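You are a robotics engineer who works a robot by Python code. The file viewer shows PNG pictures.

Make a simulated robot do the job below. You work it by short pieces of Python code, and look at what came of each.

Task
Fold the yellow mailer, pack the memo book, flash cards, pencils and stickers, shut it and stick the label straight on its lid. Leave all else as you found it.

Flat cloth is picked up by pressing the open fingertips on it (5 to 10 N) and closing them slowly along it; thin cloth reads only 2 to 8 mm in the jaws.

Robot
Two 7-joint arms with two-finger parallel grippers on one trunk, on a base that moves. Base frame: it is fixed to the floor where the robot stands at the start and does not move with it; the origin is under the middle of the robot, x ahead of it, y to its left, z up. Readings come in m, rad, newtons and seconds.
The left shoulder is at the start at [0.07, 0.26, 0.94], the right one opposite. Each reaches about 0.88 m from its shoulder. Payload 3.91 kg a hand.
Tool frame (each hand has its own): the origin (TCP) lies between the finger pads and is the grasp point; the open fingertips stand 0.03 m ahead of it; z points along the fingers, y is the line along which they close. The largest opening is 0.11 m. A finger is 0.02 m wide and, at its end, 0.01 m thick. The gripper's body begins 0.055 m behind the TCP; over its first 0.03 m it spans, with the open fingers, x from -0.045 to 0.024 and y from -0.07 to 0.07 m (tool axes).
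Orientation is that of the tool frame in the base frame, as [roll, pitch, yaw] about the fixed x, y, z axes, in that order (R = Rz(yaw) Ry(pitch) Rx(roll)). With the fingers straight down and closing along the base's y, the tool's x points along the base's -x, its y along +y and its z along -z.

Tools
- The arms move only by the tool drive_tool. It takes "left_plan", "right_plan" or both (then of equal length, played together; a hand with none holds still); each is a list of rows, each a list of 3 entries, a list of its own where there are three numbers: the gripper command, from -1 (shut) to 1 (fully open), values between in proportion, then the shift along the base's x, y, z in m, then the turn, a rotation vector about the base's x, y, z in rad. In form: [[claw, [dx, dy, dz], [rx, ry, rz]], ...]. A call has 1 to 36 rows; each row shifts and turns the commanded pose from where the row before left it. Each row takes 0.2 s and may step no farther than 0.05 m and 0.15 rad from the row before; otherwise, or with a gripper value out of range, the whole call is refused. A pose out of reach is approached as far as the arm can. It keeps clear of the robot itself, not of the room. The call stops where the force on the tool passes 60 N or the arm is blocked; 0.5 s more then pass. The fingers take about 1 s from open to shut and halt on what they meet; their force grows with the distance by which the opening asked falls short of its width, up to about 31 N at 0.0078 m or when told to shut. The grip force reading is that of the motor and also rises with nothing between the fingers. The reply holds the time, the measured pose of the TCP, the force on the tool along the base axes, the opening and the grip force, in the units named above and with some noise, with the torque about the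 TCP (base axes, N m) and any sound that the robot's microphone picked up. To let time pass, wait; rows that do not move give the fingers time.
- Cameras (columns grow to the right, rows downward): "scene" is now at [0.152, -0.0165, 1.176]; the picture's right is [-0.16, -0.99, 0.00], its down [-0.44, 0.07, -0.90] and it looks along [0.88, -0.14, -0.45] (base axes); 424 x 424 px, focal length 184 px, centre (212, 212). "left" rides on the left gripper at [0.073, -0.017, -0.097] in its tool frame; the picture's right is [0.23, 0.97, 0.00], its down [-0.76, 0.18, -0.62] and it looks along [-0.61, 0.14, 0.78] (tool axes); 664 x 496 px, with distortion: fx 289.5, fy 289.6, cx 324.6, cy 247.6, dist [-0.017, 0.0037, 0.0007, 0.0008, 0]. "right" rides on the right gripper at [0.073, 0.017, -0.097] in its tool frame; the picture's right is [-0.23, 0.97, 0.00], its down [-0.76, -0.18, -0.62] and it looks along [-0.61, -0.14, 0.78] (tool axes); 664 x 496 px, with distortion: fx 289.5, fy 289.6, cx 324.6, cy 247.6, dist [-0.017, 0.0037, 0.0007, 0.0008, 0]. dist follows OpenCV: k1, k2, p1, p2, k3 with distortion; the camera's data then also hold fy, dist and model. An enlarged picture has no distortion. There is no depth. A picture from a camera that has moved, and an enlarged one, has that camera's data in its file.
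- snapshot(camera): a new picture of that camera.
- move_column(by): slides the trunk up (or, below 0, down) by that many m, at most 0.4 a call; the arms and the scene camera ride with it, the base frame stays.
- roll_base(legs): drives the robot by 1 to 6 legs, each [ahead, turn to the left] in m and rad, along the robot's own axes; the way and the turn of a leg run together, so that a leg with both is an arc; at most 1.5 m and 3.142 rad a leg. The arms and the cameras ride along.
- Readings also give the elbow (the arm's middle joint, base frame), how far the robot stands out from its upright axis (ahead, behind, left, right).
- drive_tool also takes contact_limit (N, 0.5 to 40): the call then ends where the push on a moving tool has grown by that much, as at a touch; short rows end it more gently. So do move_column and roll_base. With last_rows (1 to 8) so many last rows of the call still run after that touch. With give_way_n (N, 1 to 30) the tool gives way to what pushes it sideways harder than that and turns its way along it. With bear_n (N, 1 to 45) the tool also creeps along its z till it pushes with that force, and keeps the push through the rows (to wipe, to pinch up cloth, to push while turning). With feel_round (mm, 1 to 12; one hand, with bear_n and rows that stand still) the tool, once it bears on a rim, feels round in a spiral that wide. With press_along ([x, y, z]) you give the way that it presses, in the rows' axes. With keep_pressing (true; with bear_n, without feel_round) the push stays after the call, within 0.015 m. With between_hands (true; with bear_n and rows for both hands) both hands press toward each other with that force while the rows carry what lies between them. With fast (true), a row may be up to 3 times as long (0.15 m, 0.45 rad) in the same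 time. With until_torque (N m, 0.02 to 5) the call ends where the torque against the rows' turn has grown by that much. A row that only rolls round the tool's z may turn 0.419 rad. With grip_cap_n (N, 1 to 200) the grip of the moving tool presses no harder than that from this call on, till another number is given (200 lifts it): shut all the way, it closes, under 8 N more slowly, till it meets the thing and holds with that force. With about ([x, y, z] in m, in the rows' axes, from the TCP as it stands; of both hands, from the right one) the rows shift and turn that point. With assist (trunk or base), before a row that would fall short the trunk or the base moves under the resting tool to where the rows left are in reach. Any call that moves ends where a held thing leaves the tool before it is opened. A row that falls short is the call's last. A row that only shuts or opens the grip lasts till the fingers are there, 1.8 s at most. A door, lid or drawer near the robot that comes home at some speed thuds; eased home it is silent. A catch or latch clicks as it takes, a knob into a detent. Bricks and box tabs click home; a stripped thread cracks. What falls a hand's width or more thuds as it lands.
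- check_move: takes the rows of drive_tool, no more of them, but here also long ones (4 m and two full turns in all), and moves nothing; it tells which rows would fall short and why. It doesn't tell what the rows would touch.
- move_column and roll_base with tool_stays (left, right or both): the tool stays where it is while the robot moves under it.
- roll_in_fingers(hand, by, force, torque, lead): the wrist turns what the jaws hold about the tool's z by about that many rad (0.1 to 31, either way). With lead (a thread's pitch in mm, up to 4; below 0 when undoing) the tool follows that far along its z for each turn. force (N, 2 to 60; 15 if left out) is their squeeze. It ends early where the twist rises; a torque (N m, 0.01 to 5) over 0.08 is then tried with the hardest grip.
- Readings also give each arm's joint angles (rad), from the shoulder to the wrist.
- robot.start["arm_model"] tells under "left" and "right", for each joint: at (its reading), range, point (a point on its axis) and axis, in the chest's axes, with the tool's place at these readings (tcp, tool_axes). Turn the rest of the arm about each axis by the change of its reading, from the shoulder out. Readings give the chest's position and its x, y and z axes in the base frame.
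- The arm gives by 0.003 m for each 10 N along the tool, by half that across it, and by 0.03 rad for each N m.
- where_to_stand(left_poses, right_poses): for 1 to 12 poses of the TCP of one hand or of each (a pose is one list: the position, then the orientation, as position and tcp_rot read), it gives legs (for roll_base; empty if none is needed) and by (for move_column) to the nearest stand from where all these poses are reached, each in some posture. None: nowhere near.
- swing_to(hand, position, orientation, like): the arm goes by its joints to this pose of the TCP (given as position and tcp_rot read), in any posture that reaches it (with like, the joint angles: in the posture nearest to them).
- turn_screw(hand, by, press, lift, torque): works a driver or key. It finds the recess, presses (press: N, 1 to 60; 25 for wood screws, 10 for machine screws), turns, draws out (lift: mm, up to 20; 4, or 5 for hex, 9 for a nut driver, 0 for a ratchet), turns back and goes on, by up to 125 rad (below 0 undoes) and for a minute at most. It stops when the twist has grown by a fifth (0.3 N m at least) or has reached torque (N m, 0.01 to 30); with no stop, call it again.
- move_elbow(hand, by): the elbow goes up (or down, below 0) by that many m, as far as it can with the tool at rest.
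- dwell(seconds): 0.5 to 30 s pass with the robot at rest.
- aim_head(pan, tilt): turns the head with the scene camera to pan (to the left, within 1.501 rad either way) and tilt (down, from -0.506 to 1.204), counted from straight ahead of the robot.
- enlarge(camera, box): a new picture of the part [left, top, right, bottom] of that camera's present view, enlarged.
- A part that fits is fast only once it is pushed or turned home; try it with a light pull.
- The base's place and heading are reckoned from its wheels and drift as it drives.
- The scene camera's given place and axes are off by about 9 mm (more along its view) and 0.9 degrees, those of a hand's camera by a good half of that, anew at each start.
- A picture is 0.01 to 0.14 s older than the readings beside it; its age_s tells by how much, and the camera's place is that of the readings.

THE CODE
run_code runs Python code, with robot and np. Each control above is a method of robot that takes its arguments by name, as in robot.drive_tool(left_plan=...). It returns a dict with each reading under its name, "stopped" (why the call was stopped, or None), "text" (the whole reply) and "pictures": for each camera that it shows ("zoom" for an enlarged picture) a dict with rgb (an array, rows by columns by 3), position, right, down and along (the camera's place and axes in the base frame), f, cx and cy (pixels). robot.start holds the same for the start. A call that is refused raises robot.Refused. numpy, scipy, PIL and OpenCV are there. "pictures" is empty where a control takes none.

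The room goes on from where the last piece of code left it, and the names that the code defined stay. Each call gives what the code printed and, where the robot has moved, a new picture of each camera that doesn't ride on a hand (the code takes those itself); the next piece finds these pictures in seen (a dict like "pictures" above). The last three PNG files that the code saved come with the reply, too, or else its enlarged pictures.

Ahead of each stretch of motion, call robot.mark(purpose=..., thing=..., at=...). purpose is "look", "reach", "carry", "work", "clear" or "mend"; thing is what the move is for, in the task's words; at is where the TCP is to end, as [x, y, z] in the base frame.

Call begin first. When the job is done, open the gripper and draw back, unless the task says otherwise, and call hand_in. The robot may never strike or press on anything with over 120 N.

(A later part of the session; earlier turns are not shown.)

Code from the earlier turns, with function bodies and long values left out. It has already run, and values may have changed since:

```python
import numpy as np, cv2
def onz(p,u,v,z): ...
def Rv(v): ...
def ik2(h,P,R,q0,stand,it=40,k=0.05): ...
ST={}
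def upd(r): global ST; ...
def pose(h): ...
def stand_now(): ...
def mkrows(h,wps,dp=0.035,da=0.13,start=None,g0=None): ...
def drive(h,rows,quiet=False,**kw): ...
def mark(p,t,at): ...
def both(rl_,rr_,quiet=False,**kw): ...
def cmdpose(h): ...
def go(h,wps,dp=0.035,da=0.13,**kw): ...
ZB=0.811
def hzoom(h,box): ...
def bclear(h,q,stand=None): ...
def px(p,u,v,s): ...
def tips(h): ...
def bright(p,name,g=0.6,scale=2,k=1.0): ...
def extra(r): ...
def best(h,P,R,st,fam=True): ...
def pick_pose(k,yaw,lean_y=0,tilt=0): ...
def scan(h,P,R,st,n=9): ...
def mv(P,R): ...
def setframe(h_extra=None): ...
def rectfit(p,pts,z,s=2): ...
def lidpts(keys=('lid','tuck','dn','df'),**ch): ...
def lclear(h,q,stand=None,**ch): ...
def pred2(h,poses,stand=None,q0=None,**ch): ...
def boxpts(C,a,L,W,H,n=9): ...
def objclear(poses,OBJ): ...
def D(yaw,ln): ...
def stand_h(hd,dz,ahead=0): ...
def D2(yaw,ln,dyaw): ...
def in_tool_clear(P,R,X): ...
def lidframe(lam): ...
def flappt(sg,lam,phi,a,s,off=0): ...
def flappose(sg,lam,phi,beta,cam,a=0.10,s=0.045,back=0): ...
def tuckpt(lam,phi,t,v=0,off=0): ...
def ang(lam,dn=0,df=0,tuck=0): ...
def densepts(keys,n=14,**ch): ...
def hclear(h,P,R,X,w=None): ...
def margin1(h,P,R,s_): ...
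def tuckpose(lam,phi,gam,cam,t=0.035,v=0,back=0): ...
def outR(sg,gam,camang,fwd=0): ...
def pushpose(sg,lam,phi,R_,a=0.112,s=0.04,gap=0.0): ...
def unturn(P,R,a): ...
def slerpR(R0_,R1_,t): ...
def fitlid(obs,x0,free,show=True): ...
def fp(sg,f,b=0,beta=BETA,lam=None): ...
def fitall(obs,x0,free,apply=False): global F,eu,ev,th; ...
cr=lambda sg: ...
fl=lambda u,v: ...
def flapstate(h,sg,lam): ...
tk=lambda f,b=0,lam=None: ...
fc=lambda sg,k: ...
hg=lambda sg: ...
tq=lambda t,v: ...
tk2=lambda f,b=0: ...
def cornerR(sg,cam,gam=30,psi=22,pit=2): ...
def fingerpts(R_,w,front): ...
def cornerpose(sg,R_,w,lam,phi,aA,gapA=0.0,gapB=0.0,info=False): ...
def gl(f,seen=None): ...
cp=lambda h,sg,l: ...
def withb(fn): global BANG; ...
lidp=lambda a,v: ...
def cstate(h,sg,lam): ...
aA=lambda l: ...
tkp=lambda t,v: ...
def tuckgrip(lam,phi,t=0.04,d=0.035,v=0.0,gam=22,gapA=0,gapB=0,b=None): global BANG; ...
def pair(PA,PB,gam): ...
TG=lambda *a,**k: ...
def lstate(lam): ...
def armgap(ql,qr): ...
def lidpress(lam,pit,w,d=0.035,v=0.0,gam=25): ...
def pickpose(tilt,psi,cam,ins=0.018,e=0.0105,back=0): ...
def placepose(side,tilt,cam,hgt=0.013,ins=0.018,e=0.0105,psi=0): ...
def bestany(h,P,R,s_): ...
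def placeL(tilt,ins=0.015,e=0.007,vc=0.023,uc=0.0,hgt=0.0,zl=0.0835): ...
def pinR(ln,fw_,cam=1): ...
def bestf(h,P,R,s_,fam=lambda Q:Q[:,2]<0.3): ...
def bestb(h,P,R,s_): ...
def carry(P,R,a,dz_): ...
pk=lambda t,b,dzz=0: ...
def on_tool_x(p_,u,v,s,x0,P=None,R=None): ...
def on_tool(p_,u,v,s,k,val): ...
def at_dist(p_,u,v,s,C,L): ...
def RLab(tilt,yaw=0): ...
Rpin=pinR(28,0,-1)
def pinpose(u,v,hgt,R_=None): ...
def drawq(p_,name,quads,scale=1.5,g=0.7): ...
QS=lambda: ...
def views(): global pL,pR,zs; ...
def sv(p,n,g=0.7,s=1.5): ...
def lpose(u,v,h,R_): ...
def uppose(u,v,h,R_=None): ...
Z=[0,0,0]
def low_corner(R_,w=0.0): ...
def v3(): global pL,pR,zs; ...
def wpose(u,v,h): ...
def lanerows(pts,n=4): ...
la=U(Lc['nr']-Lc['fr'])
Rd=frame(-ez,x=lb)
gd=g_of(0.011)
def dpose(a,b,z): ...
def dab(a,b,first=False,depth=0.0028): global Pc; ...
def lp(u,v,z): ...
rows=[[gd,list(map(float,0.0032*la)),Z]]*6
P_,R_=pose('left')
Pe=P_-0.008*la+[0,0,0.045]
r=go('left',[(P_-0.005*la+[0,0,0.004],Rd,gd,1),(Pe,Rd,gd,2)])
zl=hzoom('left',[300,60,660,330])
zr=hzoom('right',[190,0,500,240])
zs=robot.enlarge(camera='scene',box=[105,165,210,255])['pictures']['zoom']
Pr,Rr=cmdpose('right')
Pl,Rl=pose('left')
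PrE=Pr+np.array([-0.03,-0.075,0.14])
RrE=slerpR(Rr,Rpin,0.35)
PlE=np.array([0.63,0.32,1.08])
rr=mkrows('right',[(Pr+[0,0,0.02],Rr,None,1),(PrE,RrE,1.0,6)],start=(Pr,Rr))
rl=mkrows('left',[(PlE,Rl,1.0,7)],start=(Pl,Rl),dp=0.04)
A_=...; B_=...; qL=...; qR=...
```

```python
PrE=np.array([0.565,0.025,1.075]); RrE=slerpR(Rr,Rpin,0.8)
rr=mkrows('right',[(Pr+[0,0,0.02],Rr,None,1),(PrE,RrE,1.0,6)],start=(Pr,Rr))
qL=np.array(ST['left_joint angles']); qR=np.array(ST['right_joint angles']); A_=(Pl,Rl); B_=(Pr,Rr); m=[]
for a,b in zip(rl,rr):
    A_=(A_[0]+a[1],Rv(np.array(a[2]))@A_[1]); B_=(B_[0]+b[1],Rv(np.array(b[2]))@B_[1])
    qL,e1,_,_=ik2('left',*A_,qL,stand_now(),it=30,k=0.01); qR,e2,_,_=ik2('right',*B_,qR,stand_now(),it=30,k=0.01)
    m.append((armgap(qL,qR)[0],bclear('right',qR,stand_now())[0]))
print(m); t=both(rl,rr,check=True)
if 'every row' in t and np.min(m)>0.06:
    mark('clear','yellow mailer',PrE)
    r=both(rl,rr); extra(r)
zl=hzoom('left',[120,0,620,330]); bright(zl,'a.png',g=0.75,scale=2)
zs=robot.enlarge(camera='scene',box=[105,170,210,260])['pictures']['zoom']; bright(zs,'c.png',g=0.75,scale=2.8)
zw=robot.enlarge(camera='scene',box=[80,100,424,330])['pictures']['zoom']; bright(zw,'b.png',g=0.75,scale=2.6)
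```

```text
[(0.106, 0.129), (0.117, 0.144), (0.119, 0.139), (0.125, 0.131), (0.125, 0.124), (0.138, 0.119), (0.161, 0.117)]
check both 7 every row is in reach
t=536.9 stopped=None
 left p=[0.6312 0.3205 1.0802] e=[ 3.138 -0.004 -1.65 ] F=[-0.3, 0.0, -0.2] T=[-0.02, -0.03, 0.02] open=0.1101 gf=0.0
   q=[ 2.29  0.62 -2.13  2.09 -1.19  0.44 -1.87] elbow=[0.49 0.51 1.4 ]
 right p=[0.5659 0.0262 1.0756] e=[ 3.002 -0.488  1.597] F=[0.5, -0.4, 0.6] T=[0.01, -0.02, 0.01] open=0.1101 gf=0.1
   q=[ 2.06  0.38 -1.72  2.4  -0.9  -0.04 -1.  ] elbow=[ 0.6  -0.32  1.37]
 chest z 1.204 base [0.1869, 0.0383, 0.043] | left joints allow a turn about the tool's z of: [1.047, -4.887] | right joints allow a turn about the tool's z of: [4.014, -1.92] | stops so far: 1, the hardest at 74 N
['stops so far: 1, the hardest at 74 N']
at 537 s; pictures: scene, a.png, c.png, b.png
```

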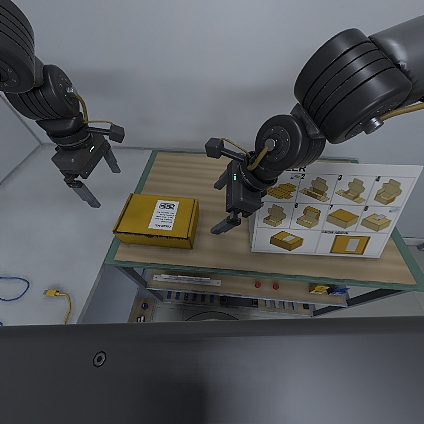

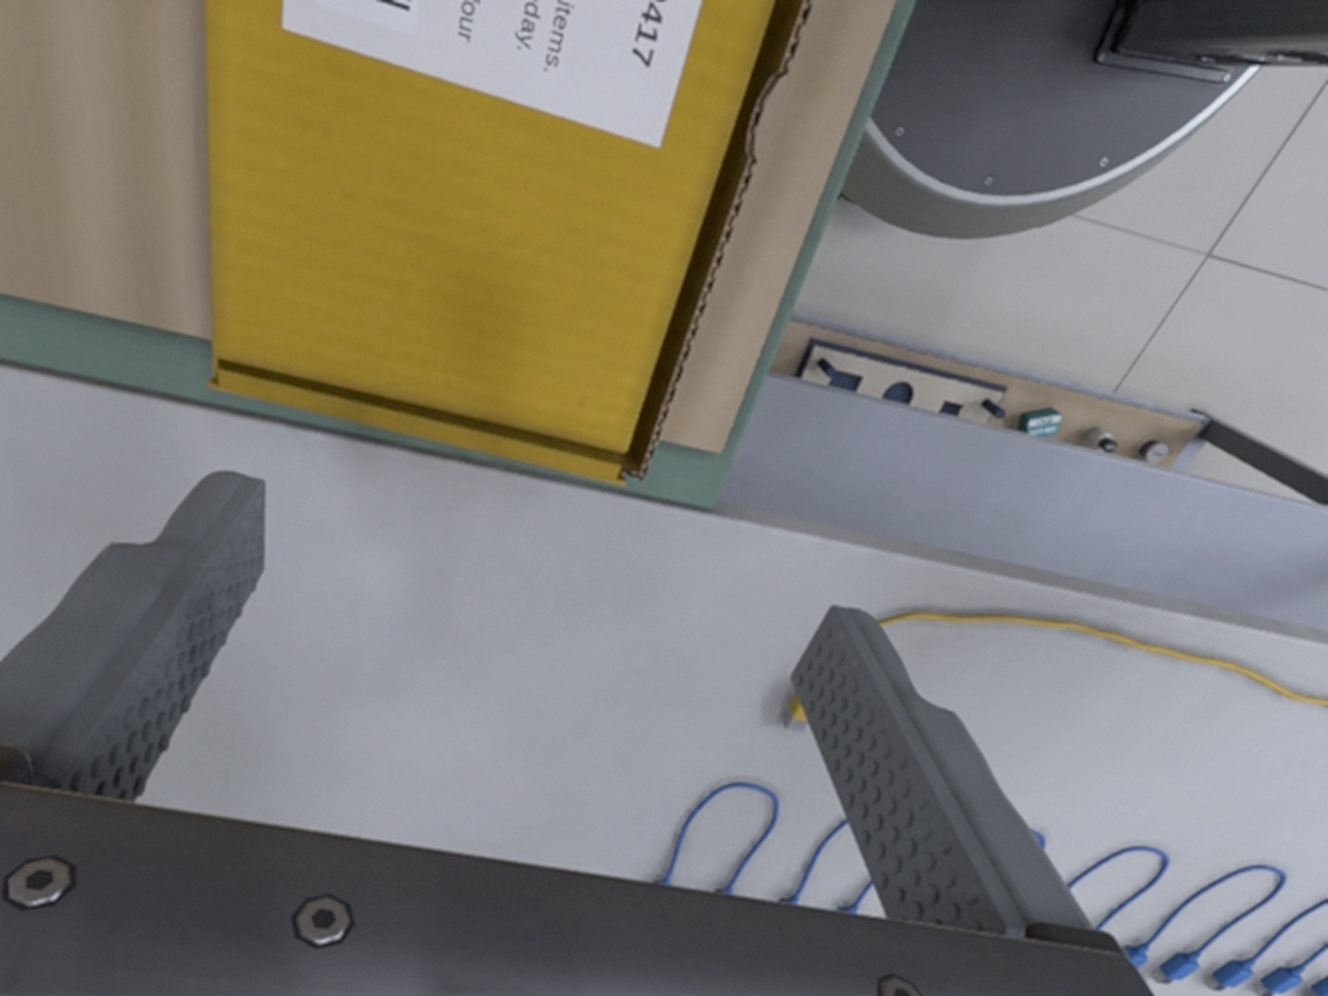

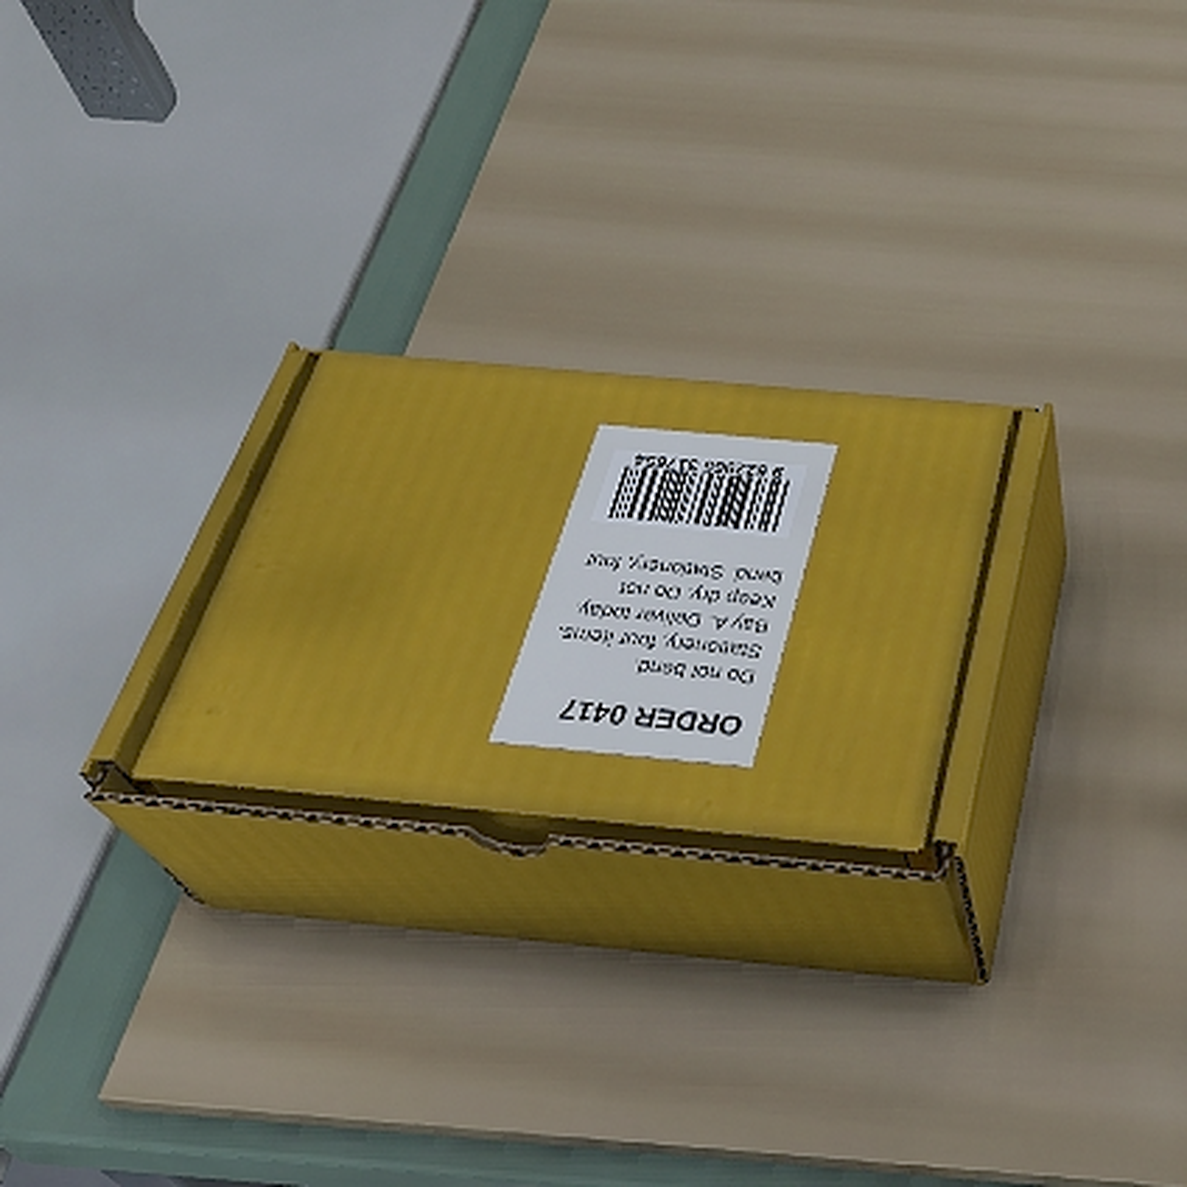

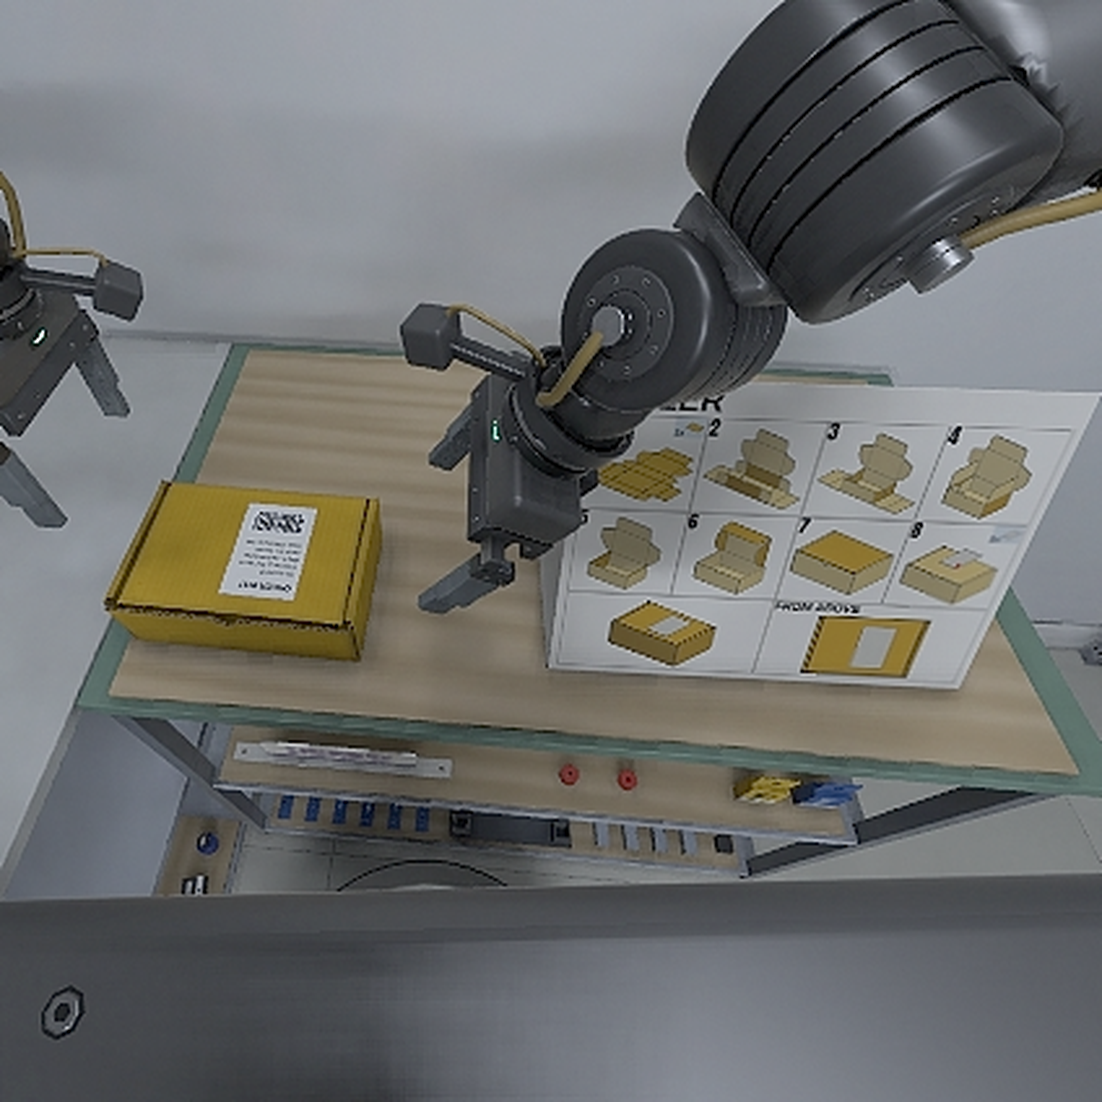

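```python
r=robot.dwell(seconds=4); upd(r)
zs_b=robot.enlarge(camera='scene',box=[105,170,210,260])['pictures']['zoom']; bright(zs_b,'c.png',g=0.75,scale=2.8)
print('mean change',np.abs(zs_b['rgb'].astype(float)-zs['rgb']).mean())
f=lambda u,v: onz(*px(zs,u,v,2.8),ZB+0.083)
L4=[f(601,425),f(838,445),f(753,768),f(489,741)]; D4=[f(322,351),f(1014,409),f(927,851),f(134,777)]
ang=lambda a,b: np.degrees(np.arctan2(*(b-a)[[1,0]]))
print('label',[round(ang(L4[i],L4[j]),1) for i,j in((0,1),(3,2),(3,0),(2,1))]); print('lid  ',[round(ang(D4[i],D4[j]),1) for i,j in((0,1),(3,2),(3,0),(2,1))])
print('offset',(np.mean(L4,0)-np.mean(D4,0)).round(4))
zb=robot.enlarge(camera='scene',box=[250,222,385,262])['pictures']['zoom']; bright(zb,'b.png',g=0.8,scale=2.8)
```

```text
mean change 1.1313171205648511
label [np.float64(-94.6), np.float64(-95.1), np.float64(-4.5), np.float64(-4.3)]
lid   [np.float64(-94.7), np.float64(-94.4), np.float64(-3.4), np.float64(-4.1)]
offset [-0.0013 -0.0215  0.    ]
at 541 s; pictures: scene, c.png, b.png
```

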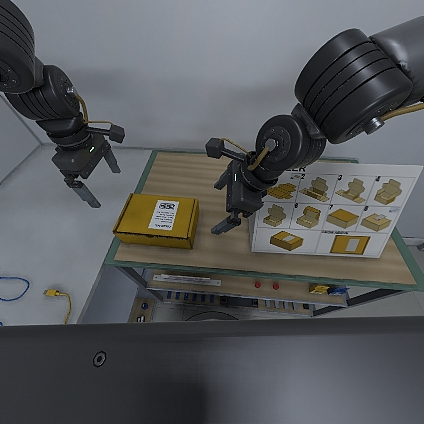

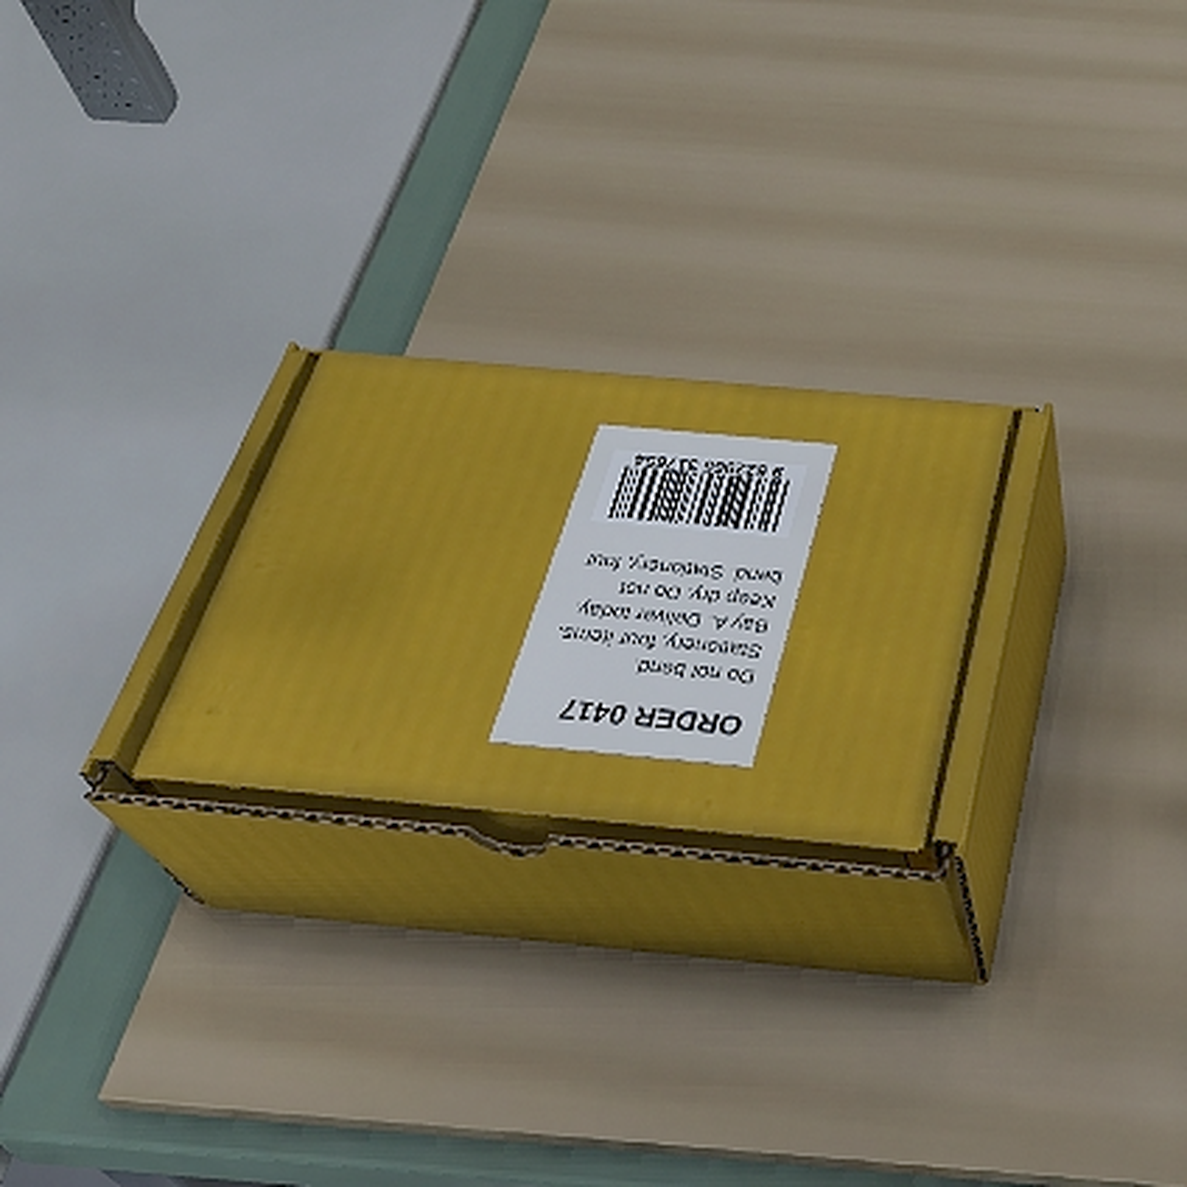

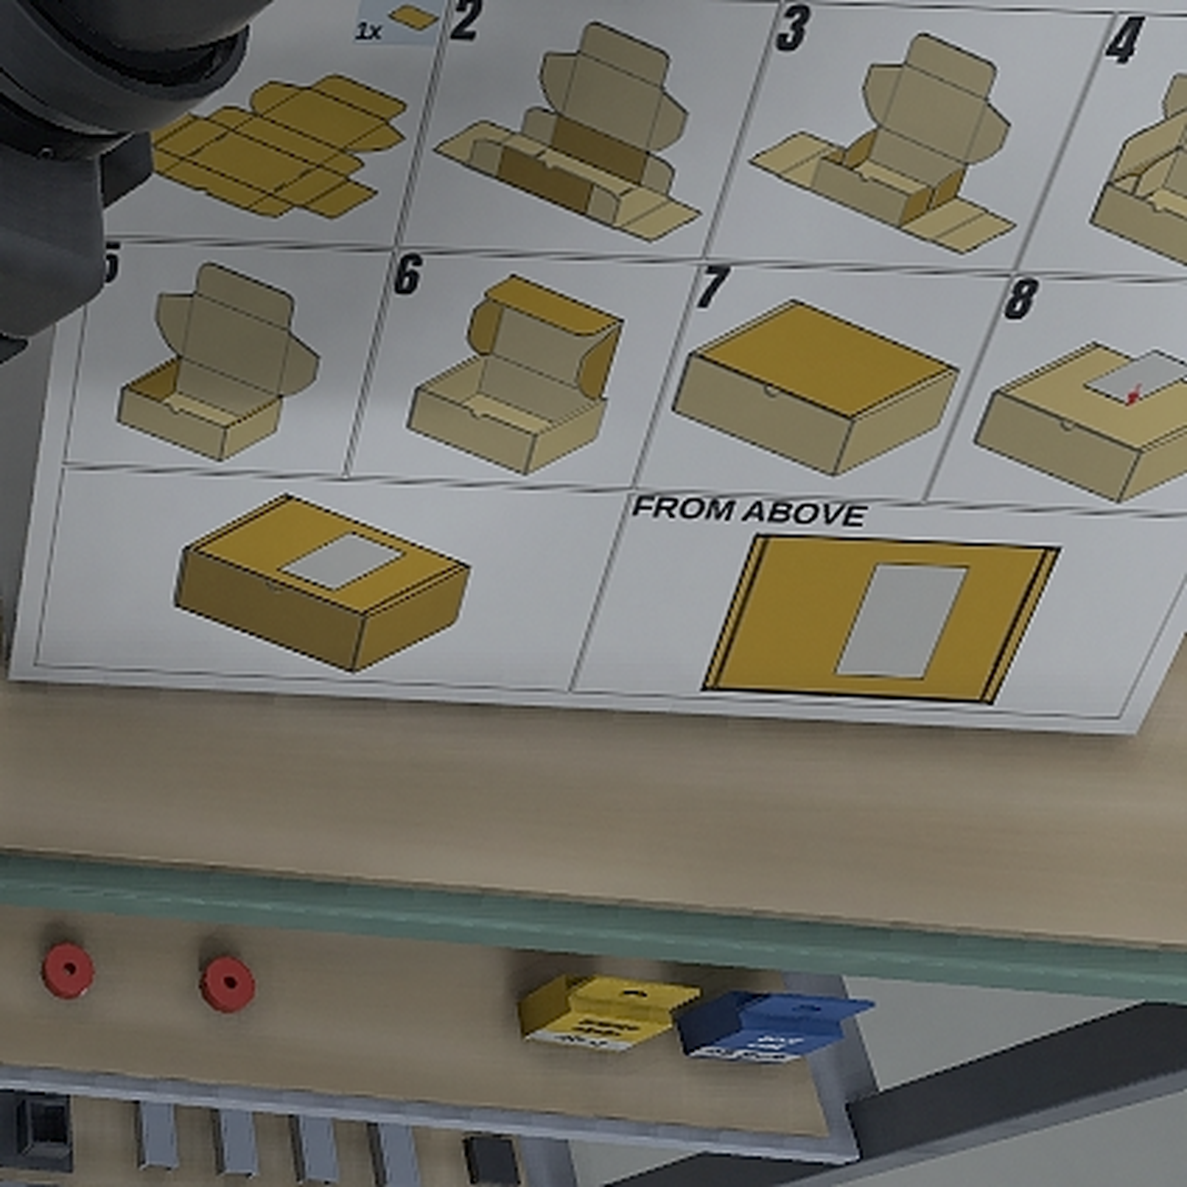

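Request:
hand_in()

```text
Handed in.
```

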